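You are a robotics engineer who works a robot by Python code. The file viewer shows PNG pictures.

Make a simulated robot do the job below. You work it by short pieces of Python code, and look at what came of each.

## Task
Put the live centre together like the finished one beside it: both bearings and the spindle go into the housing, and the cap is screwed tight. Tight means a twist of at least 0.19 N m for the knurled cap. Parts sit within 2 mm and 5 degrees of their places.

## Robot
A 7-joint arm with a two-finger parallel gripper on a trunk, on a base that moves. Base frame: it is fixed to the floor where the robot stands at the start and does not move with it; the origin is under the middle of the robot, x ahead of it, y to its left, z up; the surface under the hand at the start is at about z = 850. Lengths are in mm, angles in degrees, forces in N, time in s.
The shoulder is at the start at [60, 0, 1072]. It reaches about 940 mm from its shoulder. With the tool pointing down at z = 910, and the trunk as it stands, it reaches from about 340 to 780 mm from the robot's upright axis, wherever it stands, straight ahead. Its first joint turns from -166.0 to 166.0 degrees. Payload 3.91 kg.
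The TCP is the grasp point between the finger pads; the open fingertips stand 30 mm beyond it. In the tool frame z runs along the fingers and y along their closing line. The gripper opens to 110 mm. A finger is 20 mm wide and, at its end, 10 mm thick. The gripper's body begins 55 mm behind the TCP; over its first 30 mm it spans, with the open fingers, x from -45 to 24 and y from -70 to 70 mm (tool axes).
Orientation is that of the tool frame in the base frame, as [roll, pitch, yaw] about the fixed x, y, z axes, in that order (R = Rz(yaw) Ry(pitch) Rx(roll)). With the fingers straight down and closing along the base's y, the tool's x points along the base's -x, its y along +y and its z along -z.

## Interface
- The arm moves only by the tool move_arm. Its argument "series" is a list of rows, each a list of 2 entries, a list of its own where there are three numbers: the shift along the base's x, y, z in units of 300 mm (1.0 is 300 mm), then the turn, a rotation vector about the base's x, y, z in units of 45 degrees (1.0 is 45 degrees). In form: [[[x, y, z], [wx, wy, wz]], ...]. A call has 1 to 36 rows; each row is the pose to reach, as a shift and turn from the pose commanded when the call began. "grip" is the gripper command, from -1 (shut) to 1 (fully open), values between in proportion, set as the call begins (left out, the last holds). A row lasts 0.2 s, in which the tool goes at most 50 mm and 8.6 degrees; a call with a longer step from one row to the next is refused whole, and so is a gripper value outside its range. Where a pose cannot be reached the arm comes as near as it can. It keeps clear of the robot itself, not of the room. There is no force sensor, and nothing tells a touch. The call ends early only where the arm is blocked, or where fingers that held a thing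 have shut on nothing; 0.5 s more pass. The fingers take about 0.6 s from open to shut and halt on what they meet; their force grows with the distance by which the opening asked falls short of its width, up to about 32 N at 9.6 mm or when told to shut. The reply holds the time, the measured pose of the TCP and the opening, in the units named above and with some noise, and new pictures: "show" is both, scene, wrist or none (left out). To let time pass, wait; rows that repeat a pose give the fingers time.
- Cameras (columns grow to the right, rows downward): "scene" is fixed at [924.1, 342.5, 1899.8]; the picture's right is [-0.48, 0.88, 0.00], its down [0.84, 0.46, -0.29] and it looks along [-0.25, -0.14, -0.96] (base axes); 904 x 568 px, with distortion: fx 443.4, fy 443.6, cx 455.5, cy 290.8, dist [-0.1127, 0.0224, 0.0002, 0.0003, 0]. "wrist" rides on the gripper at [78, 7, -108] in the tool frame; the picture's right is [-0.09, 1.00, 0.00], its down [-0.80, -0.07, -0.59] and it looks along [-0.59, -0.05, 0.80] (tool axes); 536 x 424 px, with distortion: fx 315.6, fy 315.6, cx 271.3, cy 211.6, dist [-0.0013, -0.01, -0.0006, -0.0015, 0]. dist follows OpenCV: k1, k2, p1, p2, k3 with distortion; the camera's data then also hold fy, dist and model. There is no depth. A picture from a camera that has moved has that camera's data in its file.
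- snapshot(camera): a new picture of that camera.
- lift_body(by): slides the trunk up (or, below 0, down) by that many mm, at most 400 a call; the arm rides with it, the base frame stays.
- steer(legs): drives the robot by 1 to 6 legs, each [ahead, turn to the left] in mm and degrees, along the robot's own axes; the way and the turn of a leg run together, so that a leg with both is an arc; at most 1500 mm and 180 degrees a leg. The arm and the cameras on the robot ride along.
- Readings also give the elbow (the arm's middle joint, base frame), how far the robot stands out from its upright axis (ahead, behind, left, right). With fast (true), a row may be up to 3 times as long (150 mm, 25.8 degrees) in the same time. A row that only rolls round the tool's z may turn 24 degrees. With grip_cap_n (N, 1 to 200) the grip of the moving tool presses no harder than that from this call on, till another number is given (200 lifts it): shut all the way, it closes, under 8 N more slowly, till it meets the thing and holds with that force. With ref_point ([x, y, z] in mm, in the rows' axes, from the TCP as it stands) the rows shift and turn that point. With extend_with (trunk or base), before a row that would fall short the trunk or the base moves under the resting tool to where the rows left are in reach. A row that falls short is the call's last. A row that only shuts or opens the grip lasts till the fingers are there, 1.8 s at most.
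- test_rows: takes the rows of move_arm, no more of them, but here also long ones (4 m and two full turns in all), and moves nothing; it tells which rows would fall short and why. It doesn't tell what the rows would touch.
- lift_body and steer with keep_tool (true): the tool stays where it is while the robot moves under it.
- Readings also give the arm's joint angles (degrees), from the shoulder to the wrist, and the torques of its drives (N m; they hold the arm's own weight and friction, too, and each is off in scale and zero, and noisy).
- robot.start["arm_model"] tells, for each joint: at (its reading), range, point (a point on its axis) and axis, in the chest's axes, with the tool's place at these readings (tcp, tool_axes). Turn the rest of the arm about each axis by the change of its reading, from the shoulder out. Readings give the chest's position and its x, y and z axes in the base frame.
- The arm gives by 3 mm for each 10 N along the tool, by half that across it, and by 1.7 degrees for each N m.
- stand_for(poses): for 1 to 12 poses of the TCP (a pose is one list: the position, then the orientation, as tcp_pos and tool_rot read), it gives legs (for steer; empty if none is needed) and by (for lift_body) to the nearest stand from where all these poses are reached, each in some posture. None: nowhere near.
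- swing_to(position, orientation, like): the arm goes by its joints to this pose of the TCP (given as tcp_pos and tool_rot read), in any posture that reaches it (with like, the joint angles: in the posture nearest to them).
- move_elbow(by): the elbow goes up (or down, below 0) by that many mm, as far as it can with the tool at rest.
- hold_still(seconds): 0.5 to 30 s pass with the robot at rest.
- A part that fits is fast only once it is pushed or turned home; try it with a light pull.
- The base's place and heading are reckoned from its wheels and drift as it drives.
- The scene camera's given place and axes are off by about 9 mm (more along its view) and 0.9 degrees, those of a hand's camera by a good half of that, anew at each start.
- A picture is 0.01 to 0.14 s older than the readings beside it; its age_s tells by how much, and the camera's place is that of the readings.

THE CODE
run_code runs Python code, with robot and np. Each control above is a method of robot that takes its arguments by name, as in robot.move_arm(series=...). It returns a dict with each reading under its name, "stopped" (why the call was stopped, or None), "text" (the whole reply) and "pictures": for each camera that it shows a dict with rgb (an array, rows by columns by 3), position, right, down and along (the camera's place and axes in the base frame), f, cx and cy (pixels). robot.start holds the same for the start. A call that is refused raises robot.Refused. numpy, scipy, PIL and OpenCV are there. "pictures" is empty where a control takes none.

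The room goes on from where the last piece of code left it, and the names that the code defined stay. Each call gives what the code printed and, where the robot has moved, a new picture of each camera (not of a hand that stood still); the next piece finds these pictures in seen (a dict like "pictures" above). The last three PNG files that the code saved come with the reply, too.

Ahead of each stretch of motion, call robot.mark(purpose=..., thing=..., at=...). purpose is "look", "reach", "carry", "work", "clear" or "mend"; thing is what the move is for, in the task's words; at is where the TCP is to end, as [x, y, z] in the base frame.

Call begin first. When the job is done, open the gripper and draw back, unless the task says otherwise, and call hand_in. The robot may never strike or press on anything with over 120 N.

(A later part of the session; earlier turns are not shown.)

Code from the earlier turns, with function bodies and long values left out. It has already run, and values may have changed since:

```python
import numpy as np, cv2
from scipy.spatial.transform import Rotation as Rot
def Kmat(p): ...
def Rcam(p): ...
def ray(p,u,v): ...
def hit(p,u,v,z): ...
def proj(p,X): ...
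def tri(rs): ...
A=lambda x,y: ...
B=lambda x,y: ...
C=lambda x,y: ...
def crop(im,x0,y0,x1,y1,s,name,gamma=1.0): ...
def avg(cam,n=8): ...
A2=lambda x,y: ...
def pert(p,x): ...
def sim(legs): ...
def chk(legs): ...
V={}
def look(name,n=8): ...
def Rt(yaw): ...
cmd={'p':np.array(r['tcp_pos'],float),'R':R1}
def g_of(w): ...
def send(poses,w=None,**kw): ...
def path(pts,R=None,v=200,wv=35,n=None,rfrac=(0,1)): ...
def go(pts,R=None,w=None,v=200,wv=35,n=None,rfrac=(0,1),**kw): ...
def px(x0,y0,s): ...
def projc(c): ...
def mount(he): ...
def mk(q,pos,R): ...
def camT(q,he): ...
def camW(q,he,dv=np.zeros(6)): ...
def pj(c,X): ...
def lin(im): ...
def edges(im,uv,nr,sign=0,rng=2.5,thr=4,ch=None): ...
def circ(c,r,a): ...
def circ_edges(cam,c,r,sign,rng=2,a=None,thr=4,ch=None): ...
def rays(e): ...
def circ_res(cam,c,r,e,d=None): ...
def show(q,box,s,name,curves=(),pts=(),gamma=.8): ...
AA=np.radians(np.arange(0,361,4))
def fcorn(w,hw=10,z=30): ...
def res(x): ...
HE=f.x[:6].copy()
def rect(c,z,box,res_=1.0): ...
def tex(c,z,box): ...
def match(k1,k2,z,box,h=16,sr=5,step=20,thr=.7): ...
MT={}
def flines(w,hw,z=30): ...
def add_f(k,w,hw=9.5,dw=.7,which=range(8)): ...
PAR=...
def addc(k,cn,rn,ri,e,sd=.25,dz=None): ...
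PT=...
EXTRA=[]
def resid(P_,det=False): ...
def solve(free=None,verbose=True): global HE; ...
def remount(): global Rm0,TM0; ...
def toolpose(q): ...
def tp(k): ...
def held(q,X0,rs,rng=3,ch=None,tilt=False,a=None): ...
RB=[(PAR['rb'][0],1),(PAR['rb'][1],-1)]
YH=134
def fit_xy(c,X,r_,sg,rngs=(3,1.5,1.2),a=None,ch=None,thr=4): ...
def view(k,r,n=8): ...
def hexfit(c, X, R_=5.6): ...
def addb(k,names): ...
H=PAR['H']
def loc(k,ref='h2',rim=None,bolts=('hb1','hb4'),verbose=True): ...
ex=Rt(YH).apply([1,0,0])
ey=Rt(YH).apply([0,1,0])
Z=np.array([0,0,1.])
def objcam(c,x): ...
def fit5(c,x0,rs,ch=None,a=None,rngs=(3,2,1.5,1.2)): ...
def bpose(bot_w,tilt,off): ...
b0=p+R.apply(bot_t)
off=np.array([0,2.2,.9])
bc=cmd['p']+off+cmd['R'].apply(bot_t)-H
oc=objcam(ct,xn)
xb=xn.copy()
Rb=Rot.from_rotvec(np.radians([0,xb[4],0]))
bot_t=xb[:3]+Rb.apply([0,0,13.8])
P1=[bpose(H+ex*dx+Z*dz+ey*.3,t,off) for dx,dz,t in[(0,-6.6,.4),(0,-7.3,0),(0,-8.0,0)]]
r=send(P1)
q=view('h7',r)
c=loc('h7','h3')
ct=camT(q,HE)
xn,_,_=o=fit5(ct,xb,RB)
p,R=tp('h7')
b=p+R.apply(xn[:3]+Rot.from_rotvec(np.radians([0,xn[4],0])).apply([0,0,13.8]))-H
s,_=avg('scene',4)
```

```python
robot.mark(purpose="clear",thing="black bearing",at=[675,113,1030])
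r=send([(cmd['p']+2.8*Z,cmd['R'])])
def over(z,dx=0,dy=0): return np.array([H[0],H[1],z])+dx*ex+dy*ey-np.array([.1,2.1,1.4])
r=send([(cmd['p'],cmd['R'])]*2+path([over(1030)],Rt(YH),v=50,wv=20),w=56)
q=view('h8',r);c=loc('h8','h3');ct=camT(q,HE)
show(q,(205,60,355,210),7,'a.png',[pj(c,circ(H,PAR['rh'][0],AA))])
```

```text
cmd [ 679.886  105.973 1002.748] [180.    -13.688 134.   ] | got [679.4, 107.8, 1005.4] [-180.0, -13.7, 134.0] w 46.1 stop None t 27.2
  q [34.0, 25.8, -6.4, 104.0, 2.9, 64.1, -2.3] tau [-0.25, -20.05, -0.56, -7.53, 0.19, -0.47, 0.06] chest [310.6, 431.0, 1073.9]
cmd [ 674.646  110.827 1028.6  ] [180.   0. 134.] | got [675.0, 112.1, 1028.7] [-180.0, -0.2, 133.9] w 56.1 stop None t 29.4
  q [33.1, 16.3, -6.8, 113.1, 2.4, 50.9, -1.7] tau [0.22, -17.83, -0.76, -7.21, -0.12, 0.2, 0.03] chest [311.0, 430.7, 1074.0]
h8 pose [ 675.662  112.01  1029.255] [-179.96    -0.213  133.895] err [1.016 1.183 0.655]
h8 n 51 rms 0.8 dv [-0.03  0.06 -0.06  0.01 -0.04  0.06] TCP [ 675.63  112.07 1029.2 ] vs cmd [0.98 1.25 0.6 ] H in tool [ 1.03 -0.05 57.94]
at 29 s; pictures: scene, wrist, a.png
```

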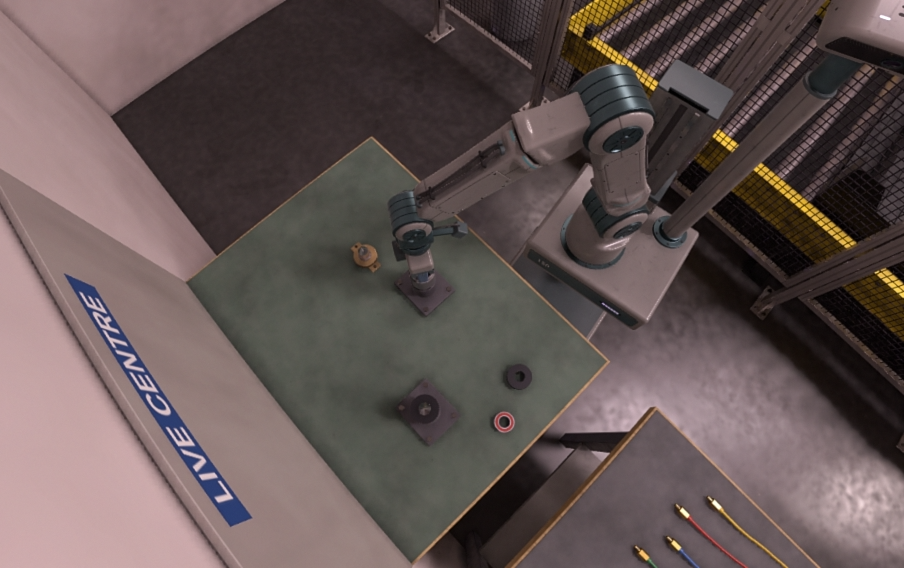

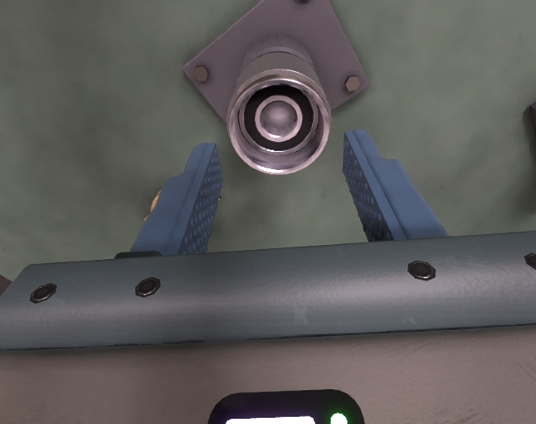

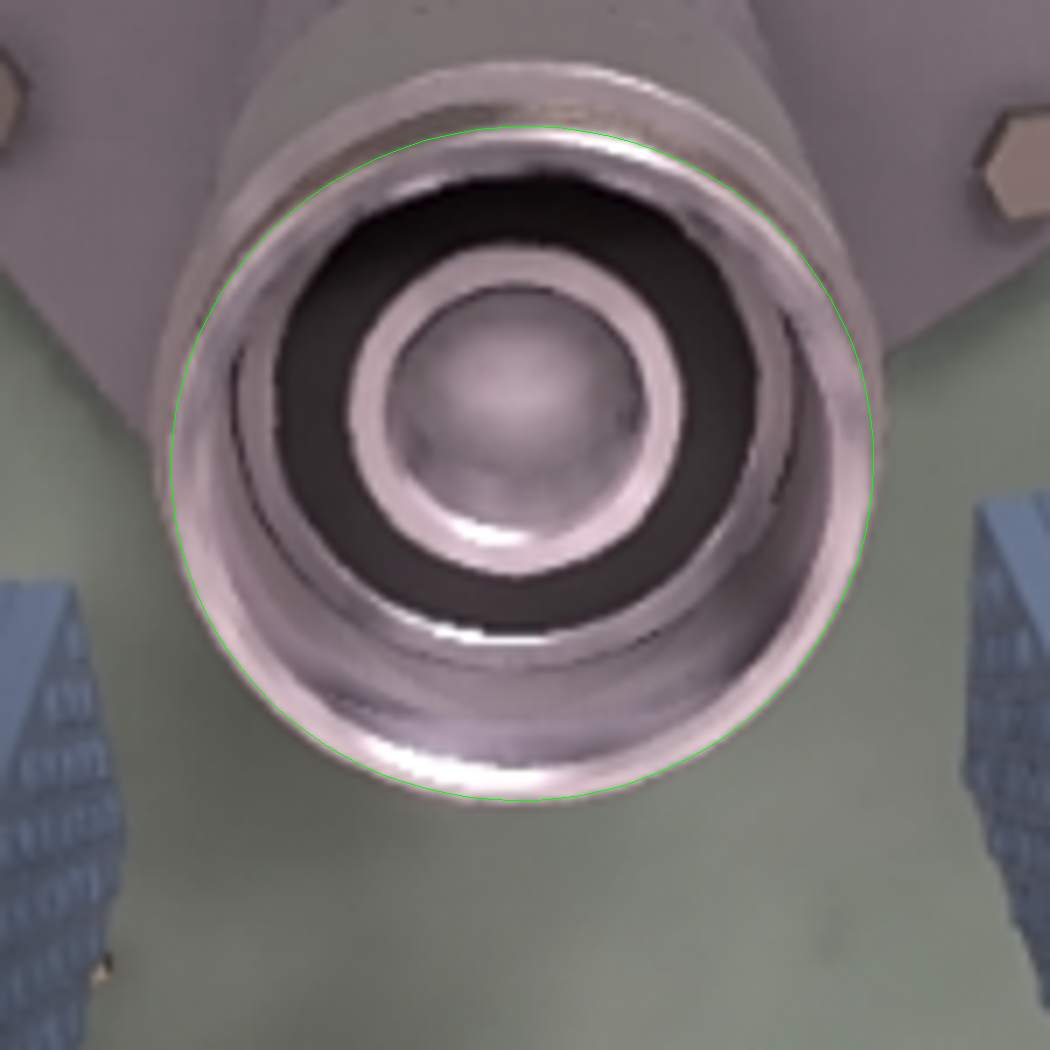

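```python
c=camW(V['h8'],HE,PAR['h8'])
aa=np.arange(134+40,134+321,5.)
o=fit5(c,[H[0],H[1],955,0,0],RB,a=aa);print(o,o[0][:3]-H)
PAR['Bin']=o[0][:3].copy()
addc('h8','Bin','rb',0,circ_edges(c,PAR['Bin'],RB[0][0],1,1.5,a=aa),.4);addc('h8','Bin','rb',1,circ_edges(c,PAR['Bin'],RB[1][0],-1,1.5),.4)
addc('h8','H','rh',0,circ_edges(c,H,PAR['rh'][0],-1,1.5),.5)
for k in('h3','h4','h5','h6','h7'):
    addc(k,'H','rh',0,circ_edges(camW(V[k],HE,PAR[k]),H,PAR['rh'][0],-1,1.6,a=np.arange(134-60,134+61,6.)),.6)
import io,contextlib
with contextlib.redirect_stdout(io.StringIO()):
    for k in('h3','h4','h8'):addb(k,['hb1','hb4'])
    addb('h5',['hb1','hb2','hb4'])
    for k in('h6','h7'):addb(k,['hb2','hb4'])
PT['hb4']+=PT.pop('hb3');PAR.pop('hb3')
EXTRA[0]=lambda P_,c:np.array([P_[n][2]-P_['hb1'][2] for n in['hb2','hb4','sb1','sb2','sb3']])/.1
EXTRA.append(lambda P_,c:np.r_[(P_['Bin']-P_['H'])[:2]/.15,((P_['hb1']+P_['hb4'])/2-P_['H'])[:2]/.1])
for a,b in[('h2','h3'),('h2','h4'),('h3','h5'),('h3','h6'),('h3','h7'),('h2','h8'),('v1','h7')]:
    m=match(a,b,849.5,(520,-150,950,400),step=18);print(a,b,len(m))
    if len(m):MT[a,b]=(m,rays(m[:,:2]))
_old=resid
def resid(P_,det=False):
    o=_old(P_,True)
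    for k in o:
        if k.startswith('dv'):o[k]=o[k]*[.6,.6,.6,1.2,1.2,1.2]
    return o if det else np.concatenate(list(o.values()))
solve();H=PAR['H']
for k in('h2','h3','h4','h5','h6','h7','h8'):
    p,R=tp(k);print(k,p-V[k]['cmd'],R.inv().apply(H-p),'fingercorner',(p+R.apply([-10,0,30])-H)[2])
RB=[(PAR['rb'][0],1),(PAR['rb'][1],-1)];print(held(V['h3'],[0,0,24],RB))
c=camW(V['h1'],HE,PAR['h1'])
show(V['h1'],(115,55,220,150),10,'a.png',[pj(c,circ(PAR['Bin']-[0,0,13.7],23.5,AA))])
```

```text
(array([674.931, 112.28 , 953.064,   0.752,   0.719]), 0.27, 114) [  0.185  -0.647 -18.198]
h2 h3 34
h2 h4 29
h3 h5 26
h3 h6 24
h3 h7 19
h2 h8 33
v1 h7 18
he [-10.15  -4.4    5.16   0.25  -0.42   0.39] +- [0.19 0.12 0.28 0.04 0.06 0.04]
fin [9.89 1.41] +- [0.04 0.17]
zt [849.3] +- [0.53]
black [1081.31  361.08  862.54] +- [0.63 0.32 0.65]
red [864.65 441.06 860.12] +- [0.41 0.33 0.85]
rb [19.85 13.76] +- [0.07 0.05]
rr [20.6  15.61] +- [0.07 0.07]
v1 [ 0.14  0.07  0.6  -0.   -0.07  0.01] +- [0.34 0.34 0.39 0.04 0.05 0.03]
v2 [ 0.07  0.38  0.1   0.01 -0.04 -0.03] +- [0.31 0.32 0.3  0.05 0.05 0.04]
v3 [ 0.01 -0.21 -0.76 -0.   -0.   -0.01] +- [0.39 0.31 0.44 0.05 0.05 0.05]
sb1 [881.3  241.56 864.75] +- [0.47 0.33 0.67]
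sb2 [908.98 333.64 864.75] +- [0.55 0.44 0.67]
sb3 [981.73 311.94 864.74] +- [0.47 0.36 0.67]
stip [ 932.97  276.73 1004.99] +- [2.16 1.26 2.85]
v4 [-0.82 -0.17 -0.32 -0.01  0.01 -0.  ] +- [0.47 0.32 0.37 0.05 0.05 0.05]
h1 [ 0.17 -0.74  0.57 -0.04  0.01 -0.  ] +- [0.25 0.3  0.3  0.06 0.04 0.04]
hb1 [724.99 148.27 864.75] +- [0.29 0.25 0.66]
H [674.87 112.99 971.53] +- [0.25 0.26 0.49]
rh [26.64 24.09] +- [0.06 0.08]
h2 [ 0.33  0.13 -2.09  0.03 -0.06  0.02] +- [0.26 0.22 0.25 0.03 0.04 0.03]
hb2 [651.95 169.95 864.74] +- [0.29 0.28 0.67]
hb4 [624.7   77.76 864.76] +- [0.31 0.32 0.67]
h3 [ 0.81 -0.5  -0.53  0.02 -0.04  0.04] +- [0.26 0.22 0.23 0.03 0.04 0.03]
h4 [-0.41  0.31 -0.07  0.01  0.03  0.  ] +- [0.26 0.22 0.26 0.04 0.04 0.03]
h5 [-0.69  0.07  0.32  0.01  0.07  0.04] +- [0.26 0.22 0.28 0.04 0.05 0.04]
h6 [ 0.25 -0.05  0.07 -0.04  0.03 -0.03] +- [0.25 0.23 0.26 0.04 0.04 0.03]
h7 [-0.72  0.11  0.43 -0.   -0.01 -0.03] +- [0.26 0.23 0.27 0.04 0.04 0.03]
h8 [ 0.29  0.27  0.09 -0.01  0.01  0.01] +- [0.25 0.21 0.25 0.03 0.03 0.03]
Bin [674.88 112.76 954.17] +- [0.27 0.29 0.69]
{'he': 1.03, 'dvv1': 0.79, 'dvv2': 0.55, 'dvv3': 0.66, 'dvv4': 0.74, 'dvh1': 0.84, 'dvh2': 1.83, 'dvh3': 1.03, 'dvh4': 0.52, 'dvh5': 0.91, 'dvh6': 0.5, 'dvh7': 0.75, 'dvh8': 0.36, 'fin': 2.01, 'fe': 0.66, 'mtv1v2': 0.52, 'mtv2v3': 0.81, 'mtv1v3': 0.85, 'mtv1h1': 0.47, 'mtv2h1': 0.42, 'mth1h2': 0.5, 'mth2h3': 0.89, 'mth2h4': 1.05, 'mth3h5': 1.19, 'mth3h6': 1.31, 'mth3h7': 0.63, 'mth2h8': 0.75, 'mtv1h7': 0.91, 'c0v1black0': 0.34, 'c1v1black1': 0.39, 'c2v2black0': 0.45, 'c3v2black1': 0.43, 'c4v3black0': 0.72, 'c5v3black1': 0.67, 'c6v1red0': 0.49, 'c7v1red1': 0.42, 'c8v2red0': 0.35, 'c9v2red1': 0.32, 'c10v4black0': 0.61, 'c11v4black1': 0.94, 'c12v1H0': 0.51, 'c13v1H1': 0.52, 'c14h1H0': 0.7, 'c15h1H1':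 0.59, 'c16h2H0': 0.45, 'c17h8Bin0': 0.74, 'c18h8Bin1': 0.64, 'c19h8H0': 0.54, 'c20h3H0': 0.29, 'c21h4H0': 0.45, 'c22h5H0': 0.27, 'c23h6H0': 0.5, 'c24h7H0': 0.55, 'psb1': 0.68, 'psb2': 0.84, 'psb3': 1.37, 'pstip': 0.61, 'phb1': 0.38, 'phb2': 0.73, 'phb4': 0.64, 'x0': 0.08, 'x1': 0.77}
h2 [0.026 1.484 1.124] [ 0.581 -0.118 75.593] fingercorner 45.603284111518974
h3 [0.576 2.091 1.107] [ 0.454 -0.848 41.576] fingercorner 11.57592364429729
h4 [0.107 2.502 3.748] [ 0.015  0.037 32.817] fingercorner 2.8424775580217556
h5 [0.957 1.126 0.988] [-1.042  0.057 36.673] fingercorner 5.806967173760086
h6 [0.259 1.594 2.957] [-0.491  0.199 34.204] fingercorner 2.0538176169002327
h7 [-0.045  1.446  4.878] [-0.508  0.278 34.119] fingercorner 1.7904981613161226
h8 [1.305 1.451 0.749] [ 1.057 -0.232 57.823] fingercorner 27.782563425565854
(array([ 0.905,  0.012, 23.098]), np.float64(0.29998186741317495), 120)
at 29 s; pictures: a.png
```

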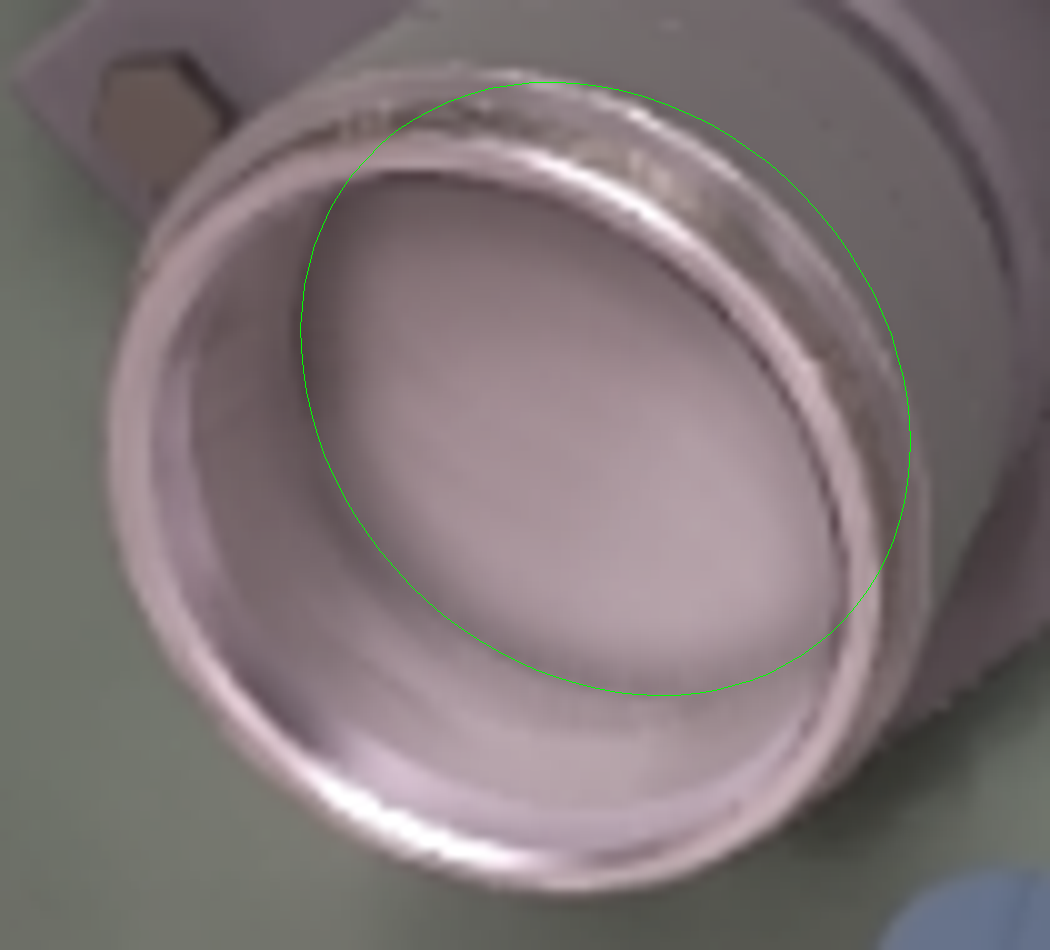

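```python
c=camW(V['h1'],HE,PAR['h1']);s1=px(90,150,12)
for z in(862,865,868):print(z,hit(c,*s1(450,472),z))
for z in(912,916,920):print(z,hit(c,*s1(254,780),z))
SP=hit(c,*s1(450,472),865)
robot.mark(purpose="reach",thing="spindle",at=[float(SP[0]),float(SP[1]),912])
r=go([[668,40,1025],[SP[0]-7,SP[1]+7,985]],w=50,v=150)
q=view('s1',r)
crop(q['rgb'],200,70,360,200,7,'a.png',.8)
```

```text
862 [679.032 -60.307 862.   ]
865 [679.107 -57.776 865.   ]
868 [679.183 -55.245 868.   ]
912 [679.964 -62.217 912.   ]
916 [680.069 -58.215 916.   ]
920 [680.174 -54.213 920.   ]
cmd [672.107 -50.776 985.   ] [180.   0. 134.] | got [673.1, -49.5, 986.0] [180.0, -0.2, 133.9] w 50.0 stop None t 31.3
  q [45.0, 36.2, -8.4, 88.7, 5.9, 55.8, -15.7] tau [0.04, -26.58, -1.36, -7.02, -0.19, -0.03, 0.06] chest [310.8, 430.8, 1074.0]
s1 pose [673.102 -49.655 985.894] [-179.982   -0.236  133.89 ] err [0.995 1.121 0.894]
at 31 s; pictures: scene, wrist, a.png
```

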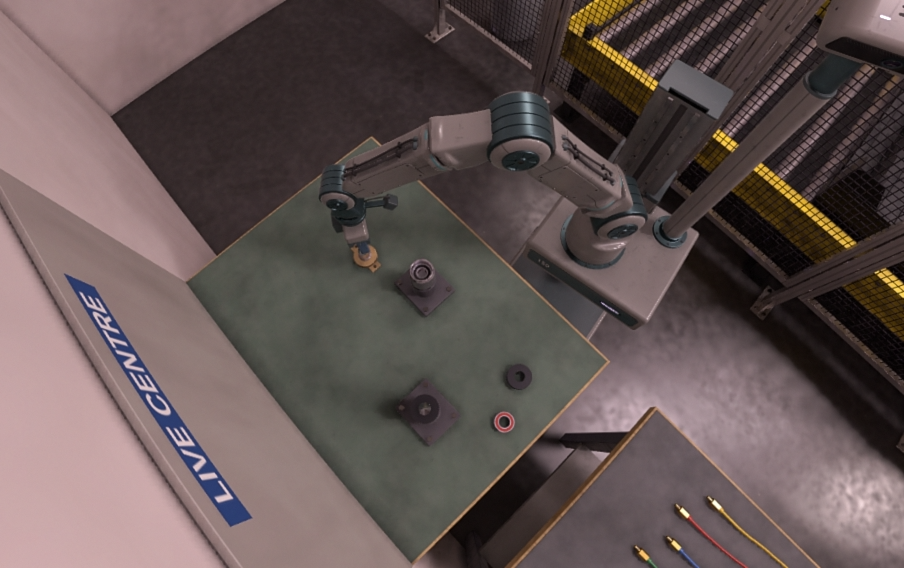

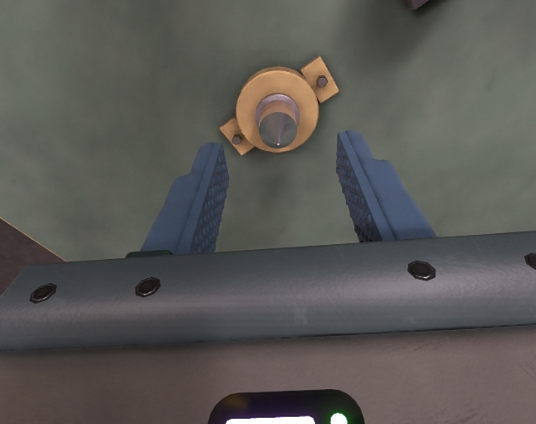

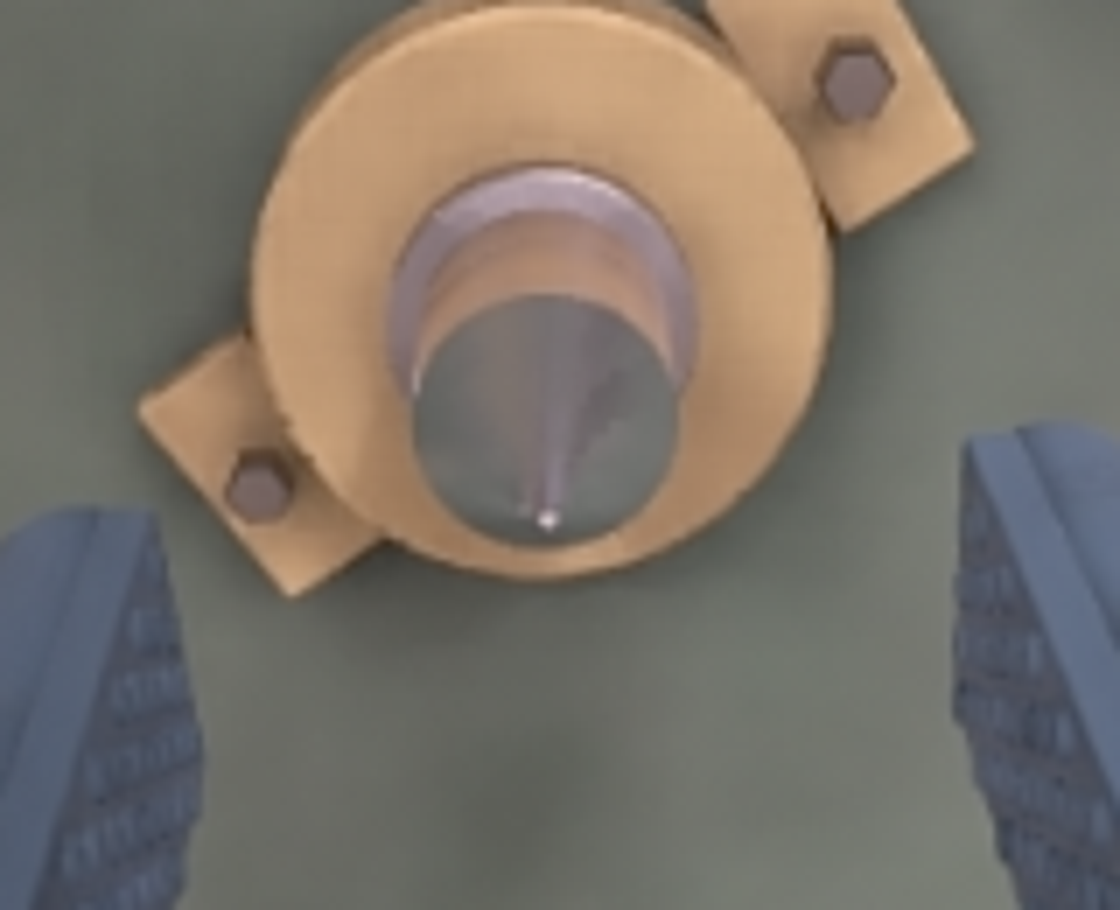

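```python
s2=px(200,70,7);c1_=camW(V['h1'],HE,PAR['h1']);c2_=camW(V['s1'],HE)
tip=tri([ray(c1_,*s1(259,772)),ray(c2_,*s2(547,520))]);print(tip)
ST=tri([ray(c1_,*s1(450,474)),ray(c2_,*s2(541,298))]);print(ST);ST=ST[0]
print(tri([ray(c1_,*s1(724,277)),ray(c2_,*s2(856,83))]))
PAR['ST']=ST.copy();PAR['tip']=tip[0];PT['tip']=[('h1',s1(259,772)),('s1',s2(547,520))]
PAR['sc1']=tri([ray(c1_,*s1(724,277)),ray(c2_,*s2(856,83))])[0];PT['sc1']=[('h1',s1(724,277)),('s1',s2(856,83))]
PAR['rs']=np.array([29.,12.3,15.]);PAR['CB']=np.array([ST[0],ST[1],895.]);E={}
for k,c in(('h1',c1_),('s1',c2_)):
    X,r_,e,sd=fit_xy(c,ST,29.5,-1);print(k,X,r_,len(e),sd);addc(k,'ST','rs',0,e,.4);E[k]=[e]
X=hit(c2_,*s2(546,423),895);X,r_,e,sd=fit_xy(c2_,X,12.3,1,ch=[1,0,-1],thr=2);print(X,r_,len(e),sd);addc('s1','CB','rs',1,e,.3);E['s1'].append(e)
EXTRA.append(lambda P_,c:np.r_[(P_['CB']-P_['tip'])[:2]/.1,(P_['CB']-P_['ST'])[:2]/.2])
for a in('h1','h2'):
    m=match(a,'s1',849.3,(520,-250,950,200),step=14);print(len(m))
    if len(m):MT[a,'s1']=(m,rays(m[:,:2]))
solve(['s1','ST','tip','sc1','rs','CB'],False)
CB=PAR['CB'];ST=PAR['ST']
for k,box,s,nm in[('h1',(90,150,175,225),12,'a.png'),('s1',(225,60,330,160),10,'b.png')]:
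    c=camW(V[k],HE,PAR[k])
    show(V[k],box,s,nm,[pj(c,circ(ST,PAR['rs'][0],AA)),pj(c,circ(CB,PAR['rs'][1],AA)),pj(c,circ([*CB[:2],ST[2]+3],15.3,AA)),pj(c,circ([*CB[:2],ST[2]+3],PAR['rs'][1],AA)),pj(c,circ([*ST[:2],849.3],30,AA))])
```

```text
(array([680.377, -60.101, 913.279]), [np.float64(0.4542839038252401), np.float64(0.45428390382510997)])
(array([679.303, -58.628, 864.362]), [np.float64(0.11877935850461788), np.float64(0.11877935850455594)])
(array([691.293, -23.735, 858.548]), [np.float64(0.3199296941024164), np.float64(0.3199296941024275)])
h1 [679.948 -58.951 864.362] 29.727701834936813 52 0.21682892303761267
s1 [680.316 -59.806 864.362] 29.687324662202055 59 0.21462898593423335
[680.283 -59.619 895.   ] 12.274027227696447 57 0.22784188720466772
15
20
s1 [-0.75 -0.23 -0.65 -0.   -0.03 -0.  ] +- [0.18 0.37 0.44 0.05 0.06 0.04]
ST [679.88 -60.32 862.7 ] +- [0.09 0.4  0.53]
tip [679.99 -60.36 912.92] +- [0.16 0.42 0.64]
sc1 [690.98 -24.13 857.71] +- [0.24 0.44 0.87]
rs [ 29.83  12.36 -49.98] +- [0.05 0.05 0.  ]
CB [679.98 -60.34 892.82] +- [0.15 0.42 0.69]
at 31 s; pictures: a.png, b.png
```

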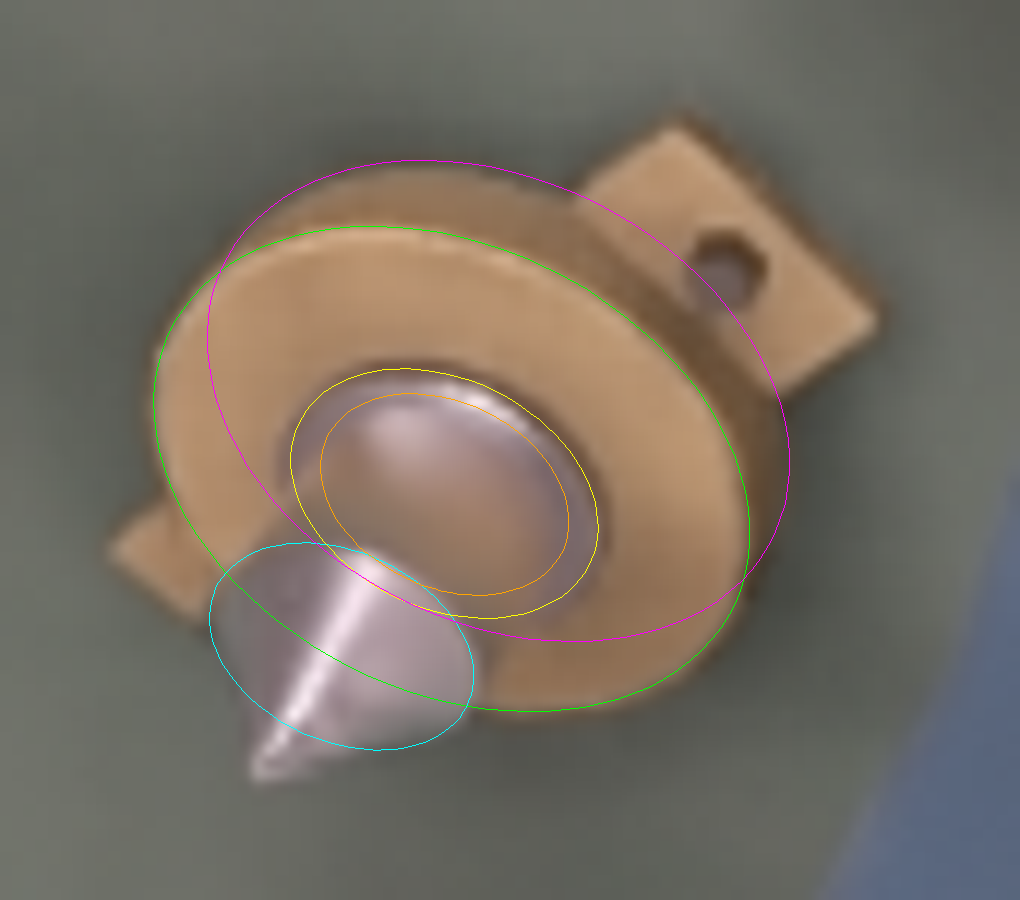

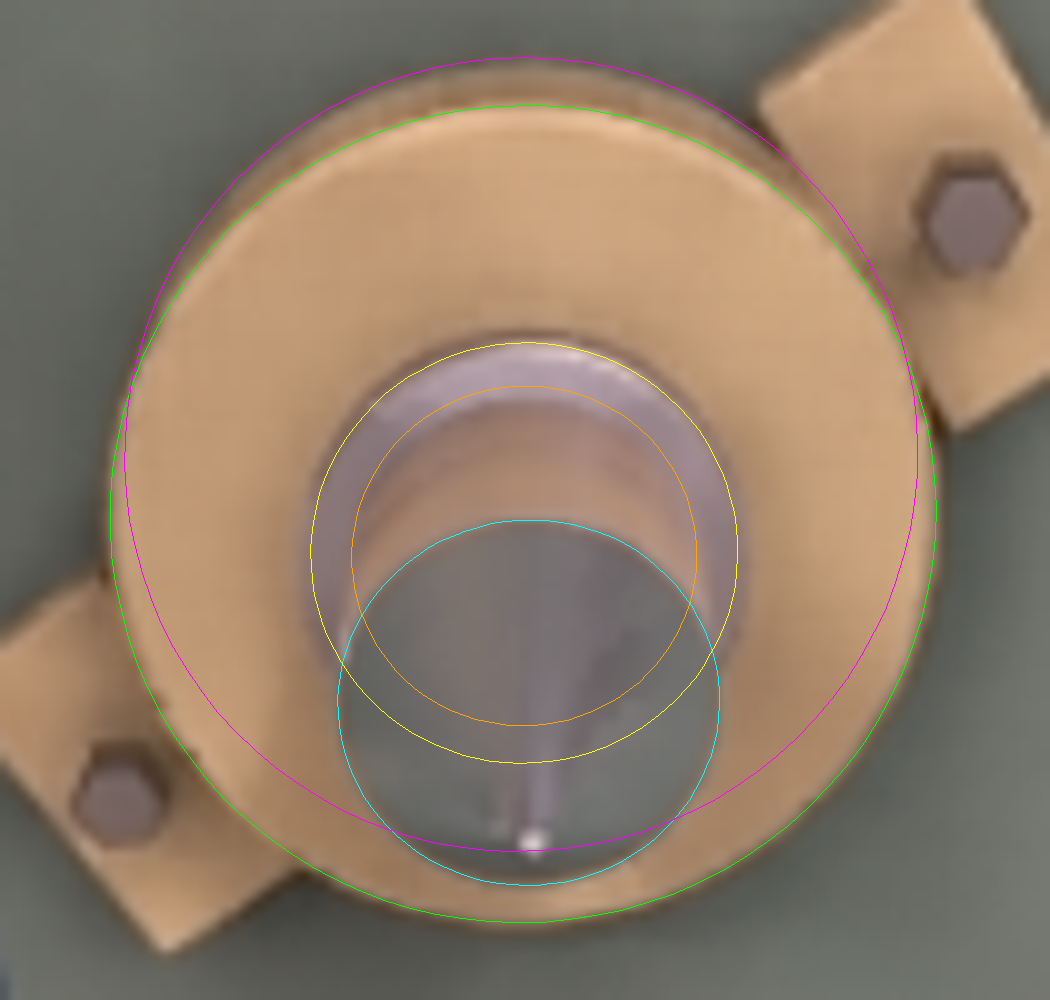

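```python
PAR['rs']=PAR['rs'][:2]
tg=np.array([CB[0],CB[1],911.8])-[.3,1.5,.7]
r=go([tg+[-.7,.7,30],tg],w=38,v=90)
q=view('s2',r);c=camW(q,HE)
X,r_,e,sd=fit_xy(c,CB,12.36,1,ch=[1,0,-1],thr=2);print(X,r_,len(e),sd)
p,R=tp('s2');print(R.inv().apply(X-p))
show(q,(205,60,355,215),7,'a.png',[pj(c,circ(ST,PAR['rs'][0],AA)),pj(c,circ(CB,PAR['rs'][1],AA)),pj(c,circ(PAR['tip'],.5,AA))],[e])
```

```text
cmd [679.682 -61.84  911.1  ] [180.   0. 134.] | got [680.9, -60.8, 913.2] [179.9, -0.2, 134.0] w 37.4 stop None t 32.9
  q [45.6, 43.8, -7.7, 88.0, 6.9, 48.8, -16.3] tau [0.57, -27.72, -1.29, -6.91, -0.03, 0.18, 0.0] chest [310.9, 430.7, 1074.0]
s2 pose [681.304 -60.846 912.726] [179.976  -0.23  134.052] err [1.622 0.993 1.626]
[681.016 -60.604 892.818] 12.420256273765867 47 0.36270932274934514
[ 0.295 -0.047 19.909]
at 33 s; pictures: scene, wrist, a.png
```

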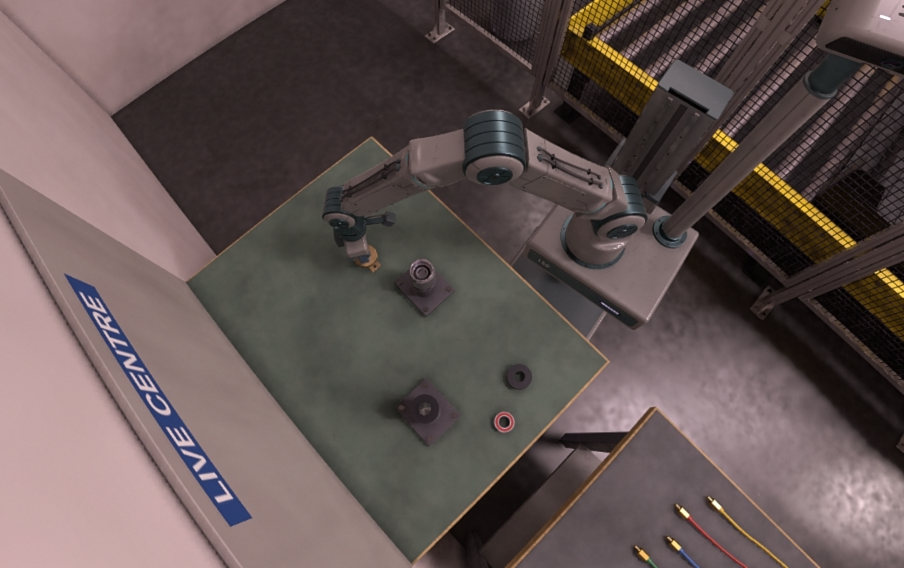

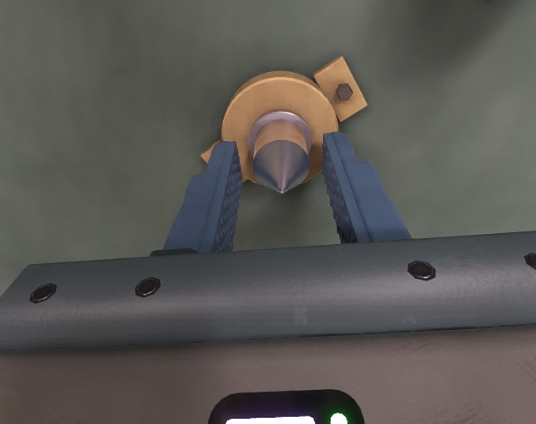

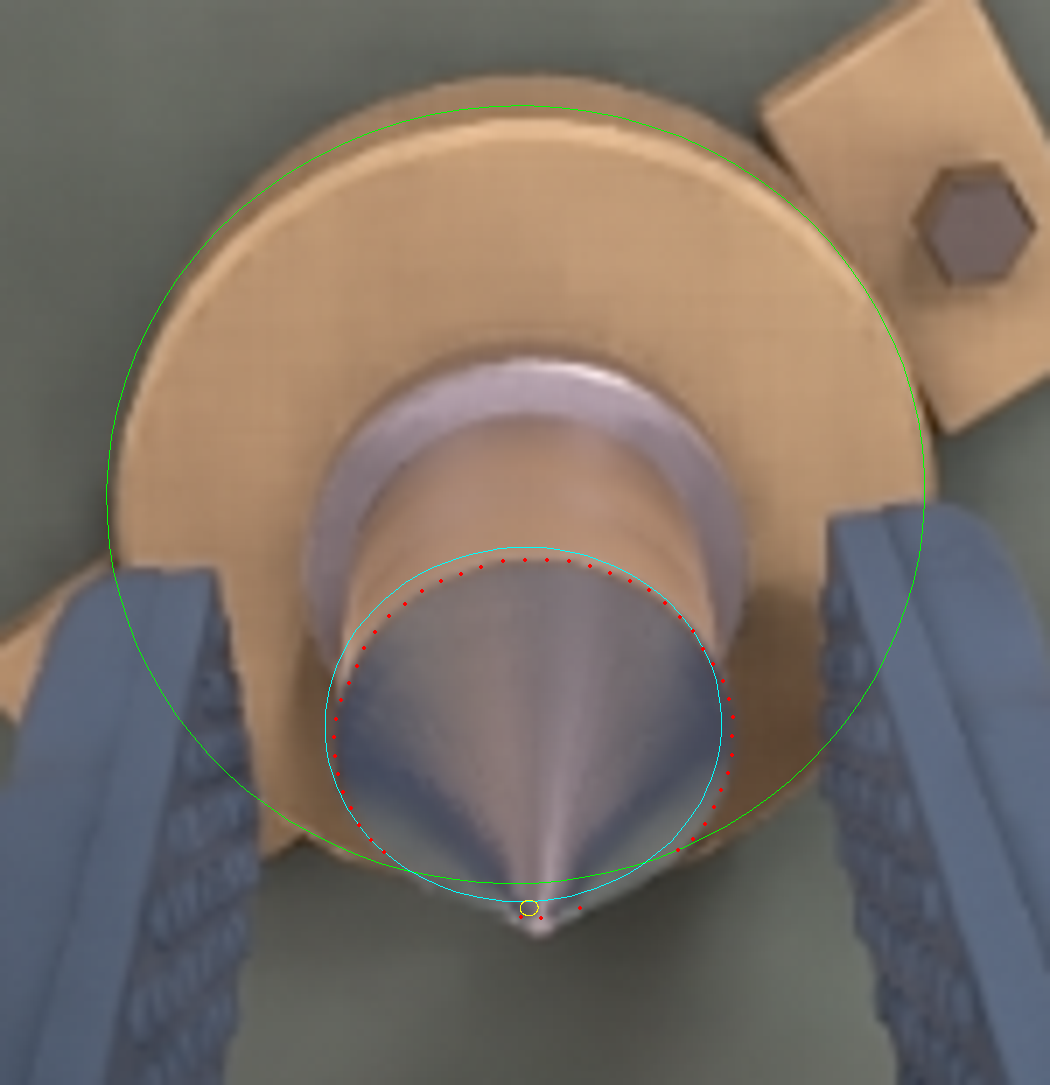

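```python
s3=px(205,60,7)
X,r_,e,sd=fit_xy(c,CB,12.36,1,ch=[1,0,-1],thr=2,a=np.arange(134-115,134+116,5.));addc('s2','CB','rs',1,e,.4)
X,r_,e,sd=fit_xy(c,ST+[1,-.3,0],29.8,-1,(1.5,1.2),a=np.r_[np.arange(134-80,134+81,4.)]);print(X,r_,len(e),sd);addc('s2','ST','rs',0,e,.4)
PT['tip'].append(('s2',s3(539,922)));PT['sc1'].append(('s2',s3(976,228)))
m=match('s1','s2',849.3,(520,-250,950,200),step=14);print(len(m));MT['s1','s2']=(m,rays(m[:,:2]))
solve(['s1','s2','ST','tip','sc1','rs','CB'],False);CB=PAR['CB'];ST=PAR['ST']
p,R=tp('s2');print([R.inv().apply(PAR[n]-p) for n in('tip','CB','ST')])
r=send([(cmd['p'],cmd['R'])],w=0,grip_cap_n=200)
q=view('s3',r);ct=camT(q,HE)
sp_t={n:R.inv().apply(PAR[n]-p) for n in('tip','CB','ST')}
def spcurves(ct): return [pj(ct,circ(sp_t['CB'],PAR['rs'][1],AA)),pj(ct,circ(sp_t['tip'],.7,AA)),pj(ct,circ(sp_t['ST']-[0,0,5.7],16.3,AA)),pj(ct,circ(sp_t['ST']-[0,0,5.7],12.4,AA))]
show(q,(235,95,325,205),9,'a.png',spcurves(ct));show(V['s2'],(235,95,325,205),9,'b.png',spcurves(ct))
```

```text
[681.029 -60.635 862.704] 29.939636574066196 41 0.12168423468759115
4
s1 [-0.79 -0.15 -0.52  0.01 -0.03  0.02] +- [0.16 0.28 0.34 0.04 0.05 0.03]
s2 [-0.94  0.23 -0.31 -0.01  0.   -0.03] +- [0.12 0.25 0.3  0.05 0.05 0.05]
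ST [679.9  -60.22 862.84] +- [0.09 0.29 0.4 ]
tip [679.96 -60.3  912.95] +- [0.15 0.31 0.45]
sc1 [690.89 -24.01 857.66] +- [0.22 0.3  0.72]
rs [29.81 12.38] +- [0.05 0.04]
CB [679.97 -60.26 892.85] +- [0.14 0.3  0.48]
[array([ 0.517, -0.073, -0.528]), array([ 0.457, -0.039, 19.571]), array([ 0.417, -0.078, 49.58 ])]
cmd [679.682 -61.84  911.1  ] [180.   0. 134.] | got [680.5, -60.4, 913.0] [-180.0, -0.1, 134.0] w 24.2 stop None t 33.5
  q [45.6, 43.7, -7.7, 88.2, 6.9, 48.7, -16.3] tau [0.34, -28.05, -1.16, -6.46, 0.01, 0.28, -0.01] chest [310.9, 430.6, 1074.0]
s3 pose [680.841 -60.457 912.592] [-179.974   -0.17   134.046] err [1.159 1.383 1.492]
at 34 s; pictures: scene, wrist, a.png, b.png
```

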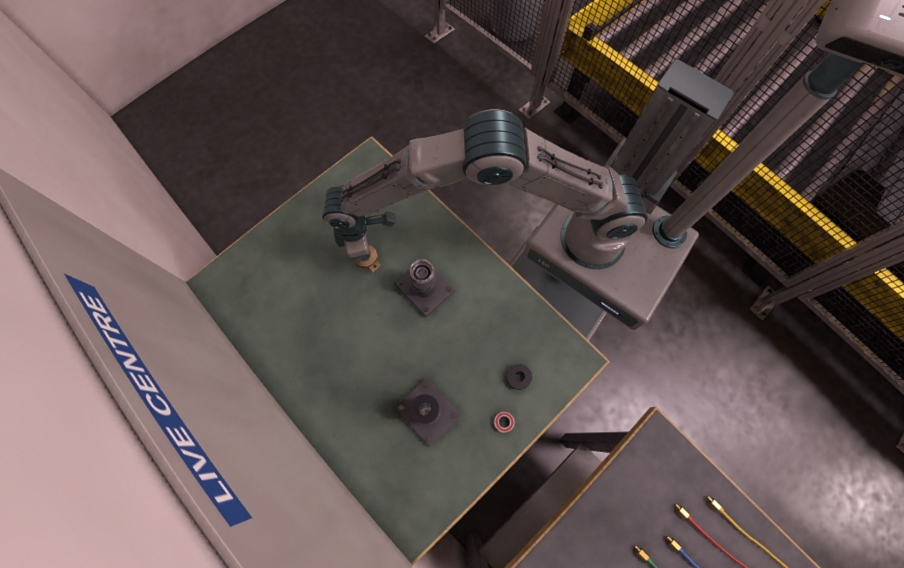

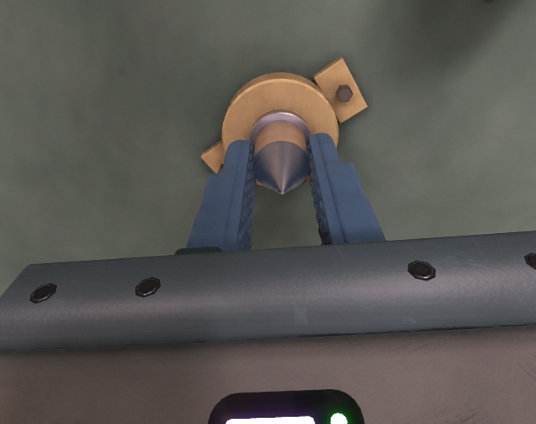

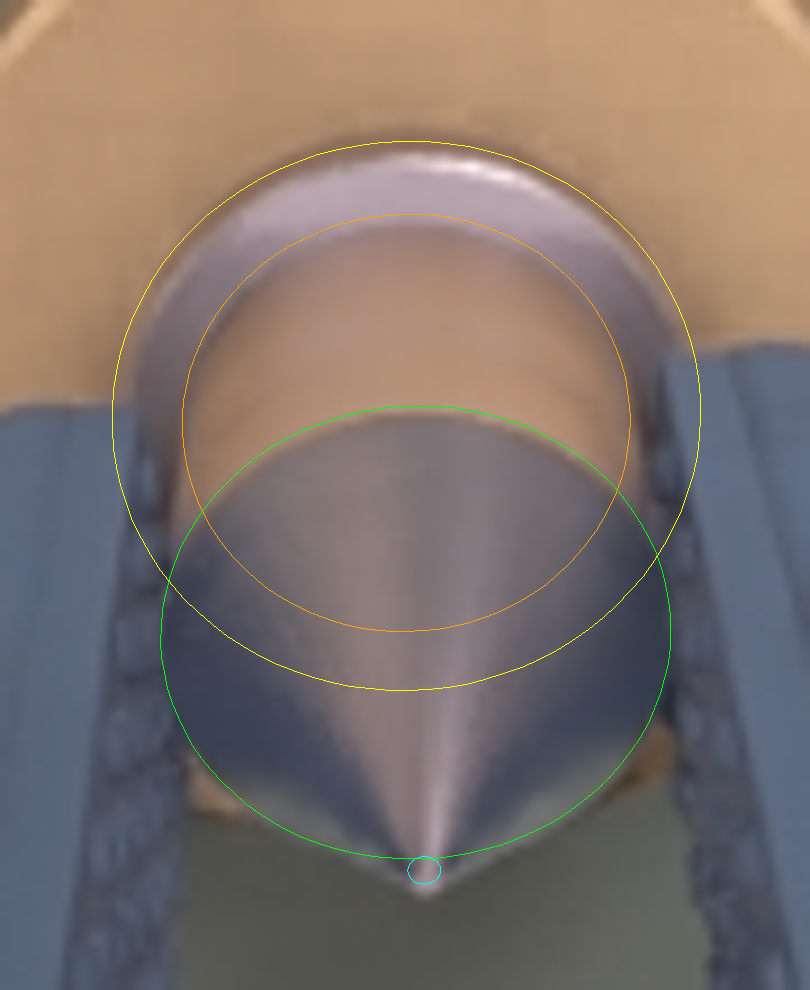

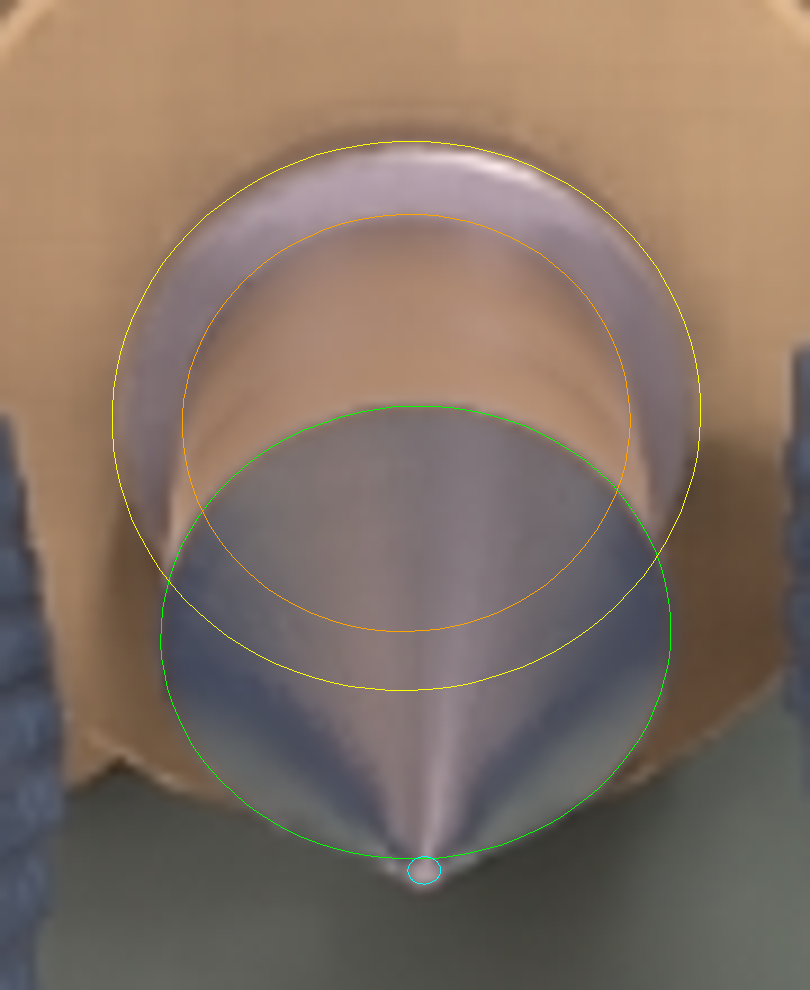

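```python
robot.mark(purpose="carry",thing="spindle into the housing",at=[675,113,1004])
p0=cmd['p'].copy();R_=cmd['R']
pre=[(p0+Z*d,R_) for d in(4,11,21)]
sv=cmd['p'];cmd['p']=p0+21*Z
rest=path([p0+[0,3,70],[677.5,-15,1045],[675.5,70,1068],over(1056)],v=160)[1:];cmd['p']=sv
r=send(pre+rest)
q=view('h9',r);c=loc('h9','h2',rim=np.arange(134-100,134+101,5.));ct=camT(q,HE)
show(q,(215,55,345,205),7,'a.png',spcurves(ct)+[pj(c,circ(H,PAR['rh'][0],AA)),pj(c,circ(PAR['Bin'],PAR['rb'][1],AA))])
show(q,(235,95,325,205),9,'b.png',spcurves(ct))
```

```text
cmd [ 674.766  110.893 1054.6  ] [180.   0. 134.] | got [675.7, 112.6, 1055.6] [-180.0, -0.2, 134.0] w 23.9 stop None t 36.4
  q [32.2, 14.2, -7.7, 111.3, 2.2, 54.8, -1.6] tau [0.25, -17.88, -0.73, -7.78, 0.05, 0.04, -0.01] chest [310.9, 430.7, 1074.0]
h9 pose [ 675.789  112.408 1056.089] [179.974  -0.201 133.934] err [1.023 1.516 1.489]
h9 n 62 rms 0.77 dv [-0.88 -0.03 -1.55 -0.04 -0.05  0.04] TCP [ 674.91  112.38 1054.54] vs cmd [ 0.14  1.49 -0.06] H in tool [ 0.26  0.35 83.01]
at 36 s; pictures: scene, wrist, a.png, b.png
```

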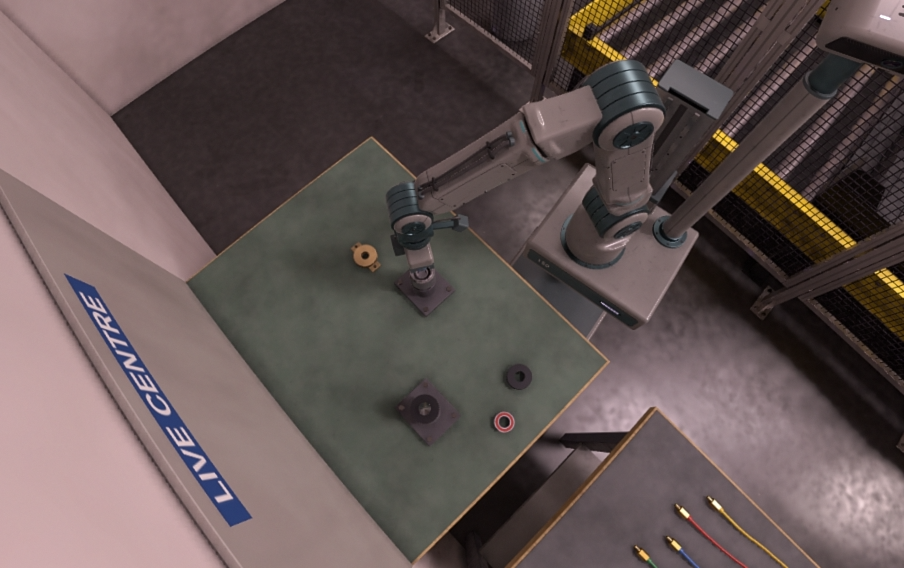

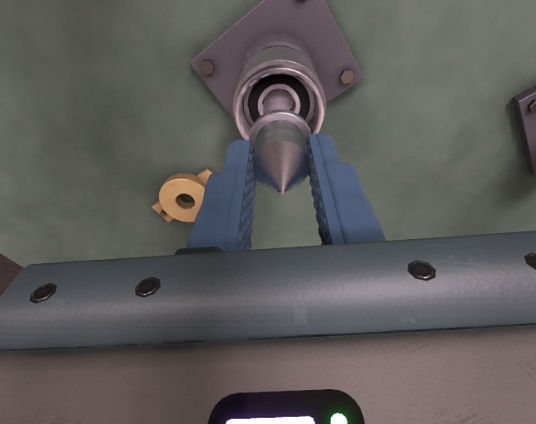

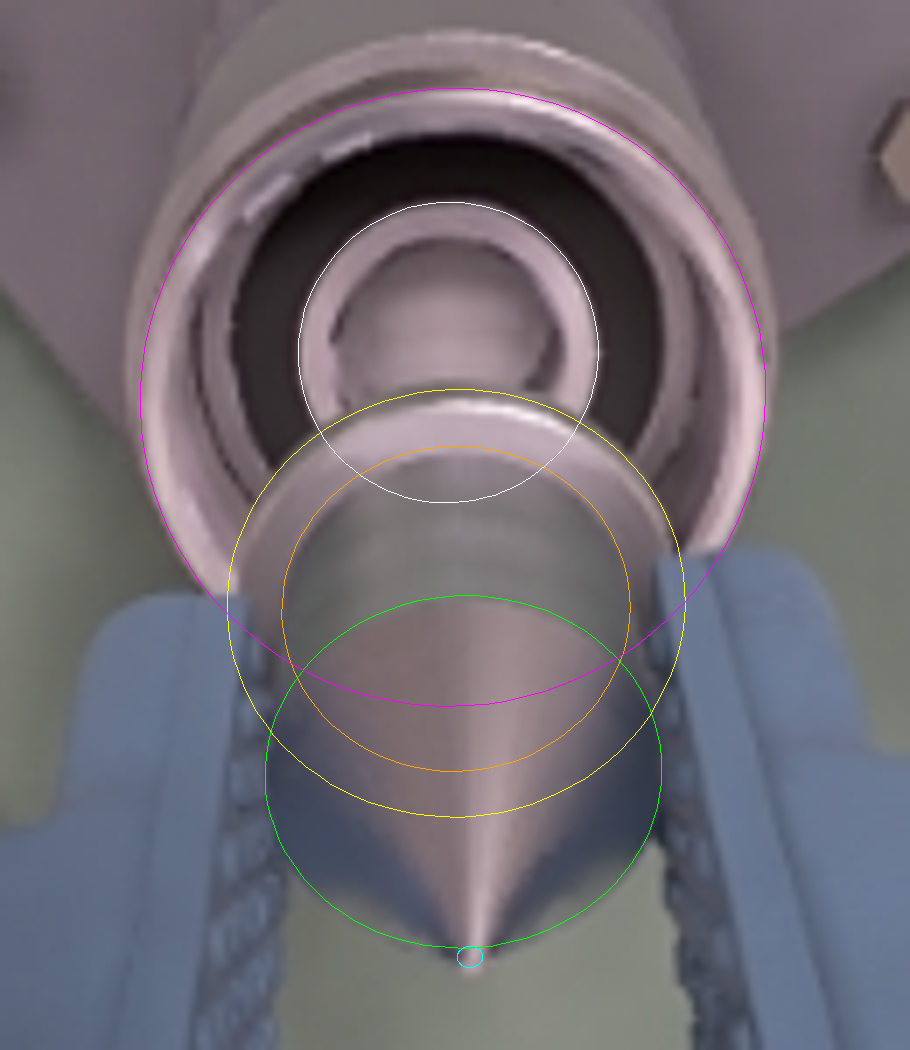

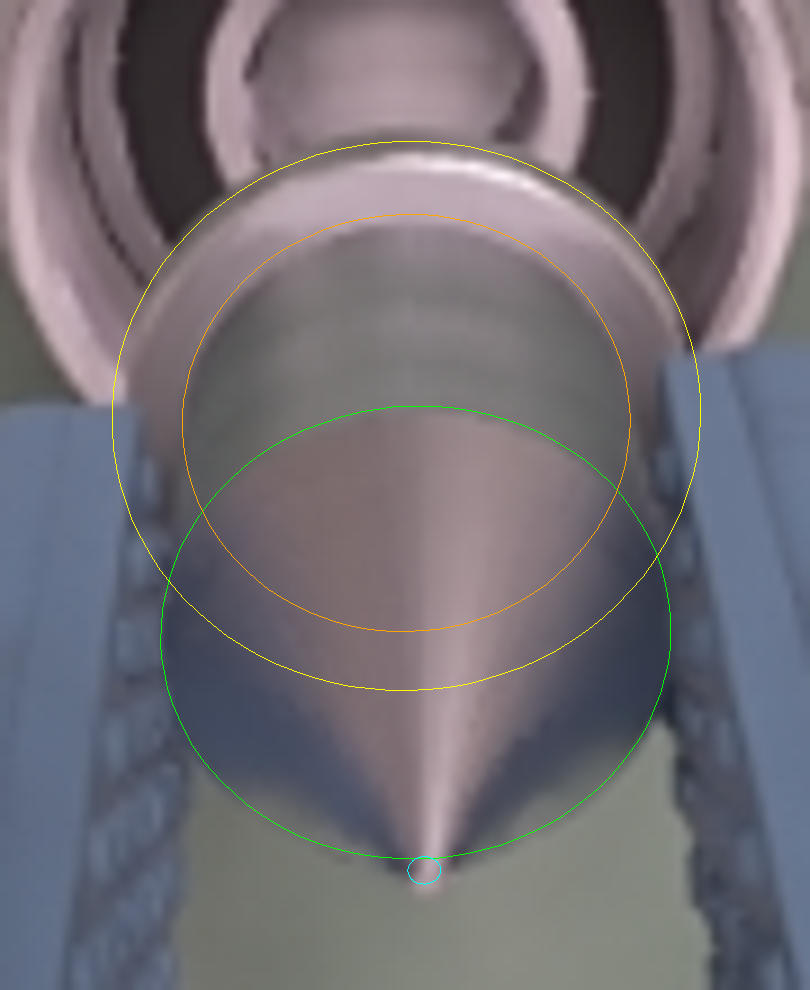

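```python
r=go([[674.6,110.87,1019.2]],v=60)
q=view('h10',r);c=loc('h10','h3',rim=np.arange(134-65,134+66,5.));ct=camT(q,HE)
p,R=tp('h10');print(R.inv().apply(PAR['Bin']-p))
show(q,(215,70,345,205),7,'a.png',spcurves(ct)+[pj(c,circ(H,PAR['rh'][0],AA)),pj(c,circ(PAR['Bin'],PAR['rb'][1],AA))])
```

```text
cmd [ 674.6   110.87 1019.2 ] [180.   0. 134.] | got [676.1, 112.8, 1020.0] [179.9, -0.2, 134.0] w 23.9 stop None t 37.7
  q [32.4, 17.1, -7.6, 113.8, 2.9, 49.4, -2.2] tau [0.34, -19.52, -0.95, -7.2, -0.06, 0.1, 0.04] chest [311.0, 430.7, 1074.0]
h10 pose [ 675.9    112.121 1019.832] [179.967  -0.223 134.001] err [1.3   1.251 0.632]
h10 n 60 rms 0.77 dv [-0.22  0.26  0.23 -0.03  0.08 -0.13] TCP [ 675.68  112.38 1020.06] vs cmd [1.08 1.51 0.86] H in tool [ 0.79 -0.12 48.53]
[ 0.533 -0.253 65.889]
at 38 s; pictures: scene, wrist, a.png
```

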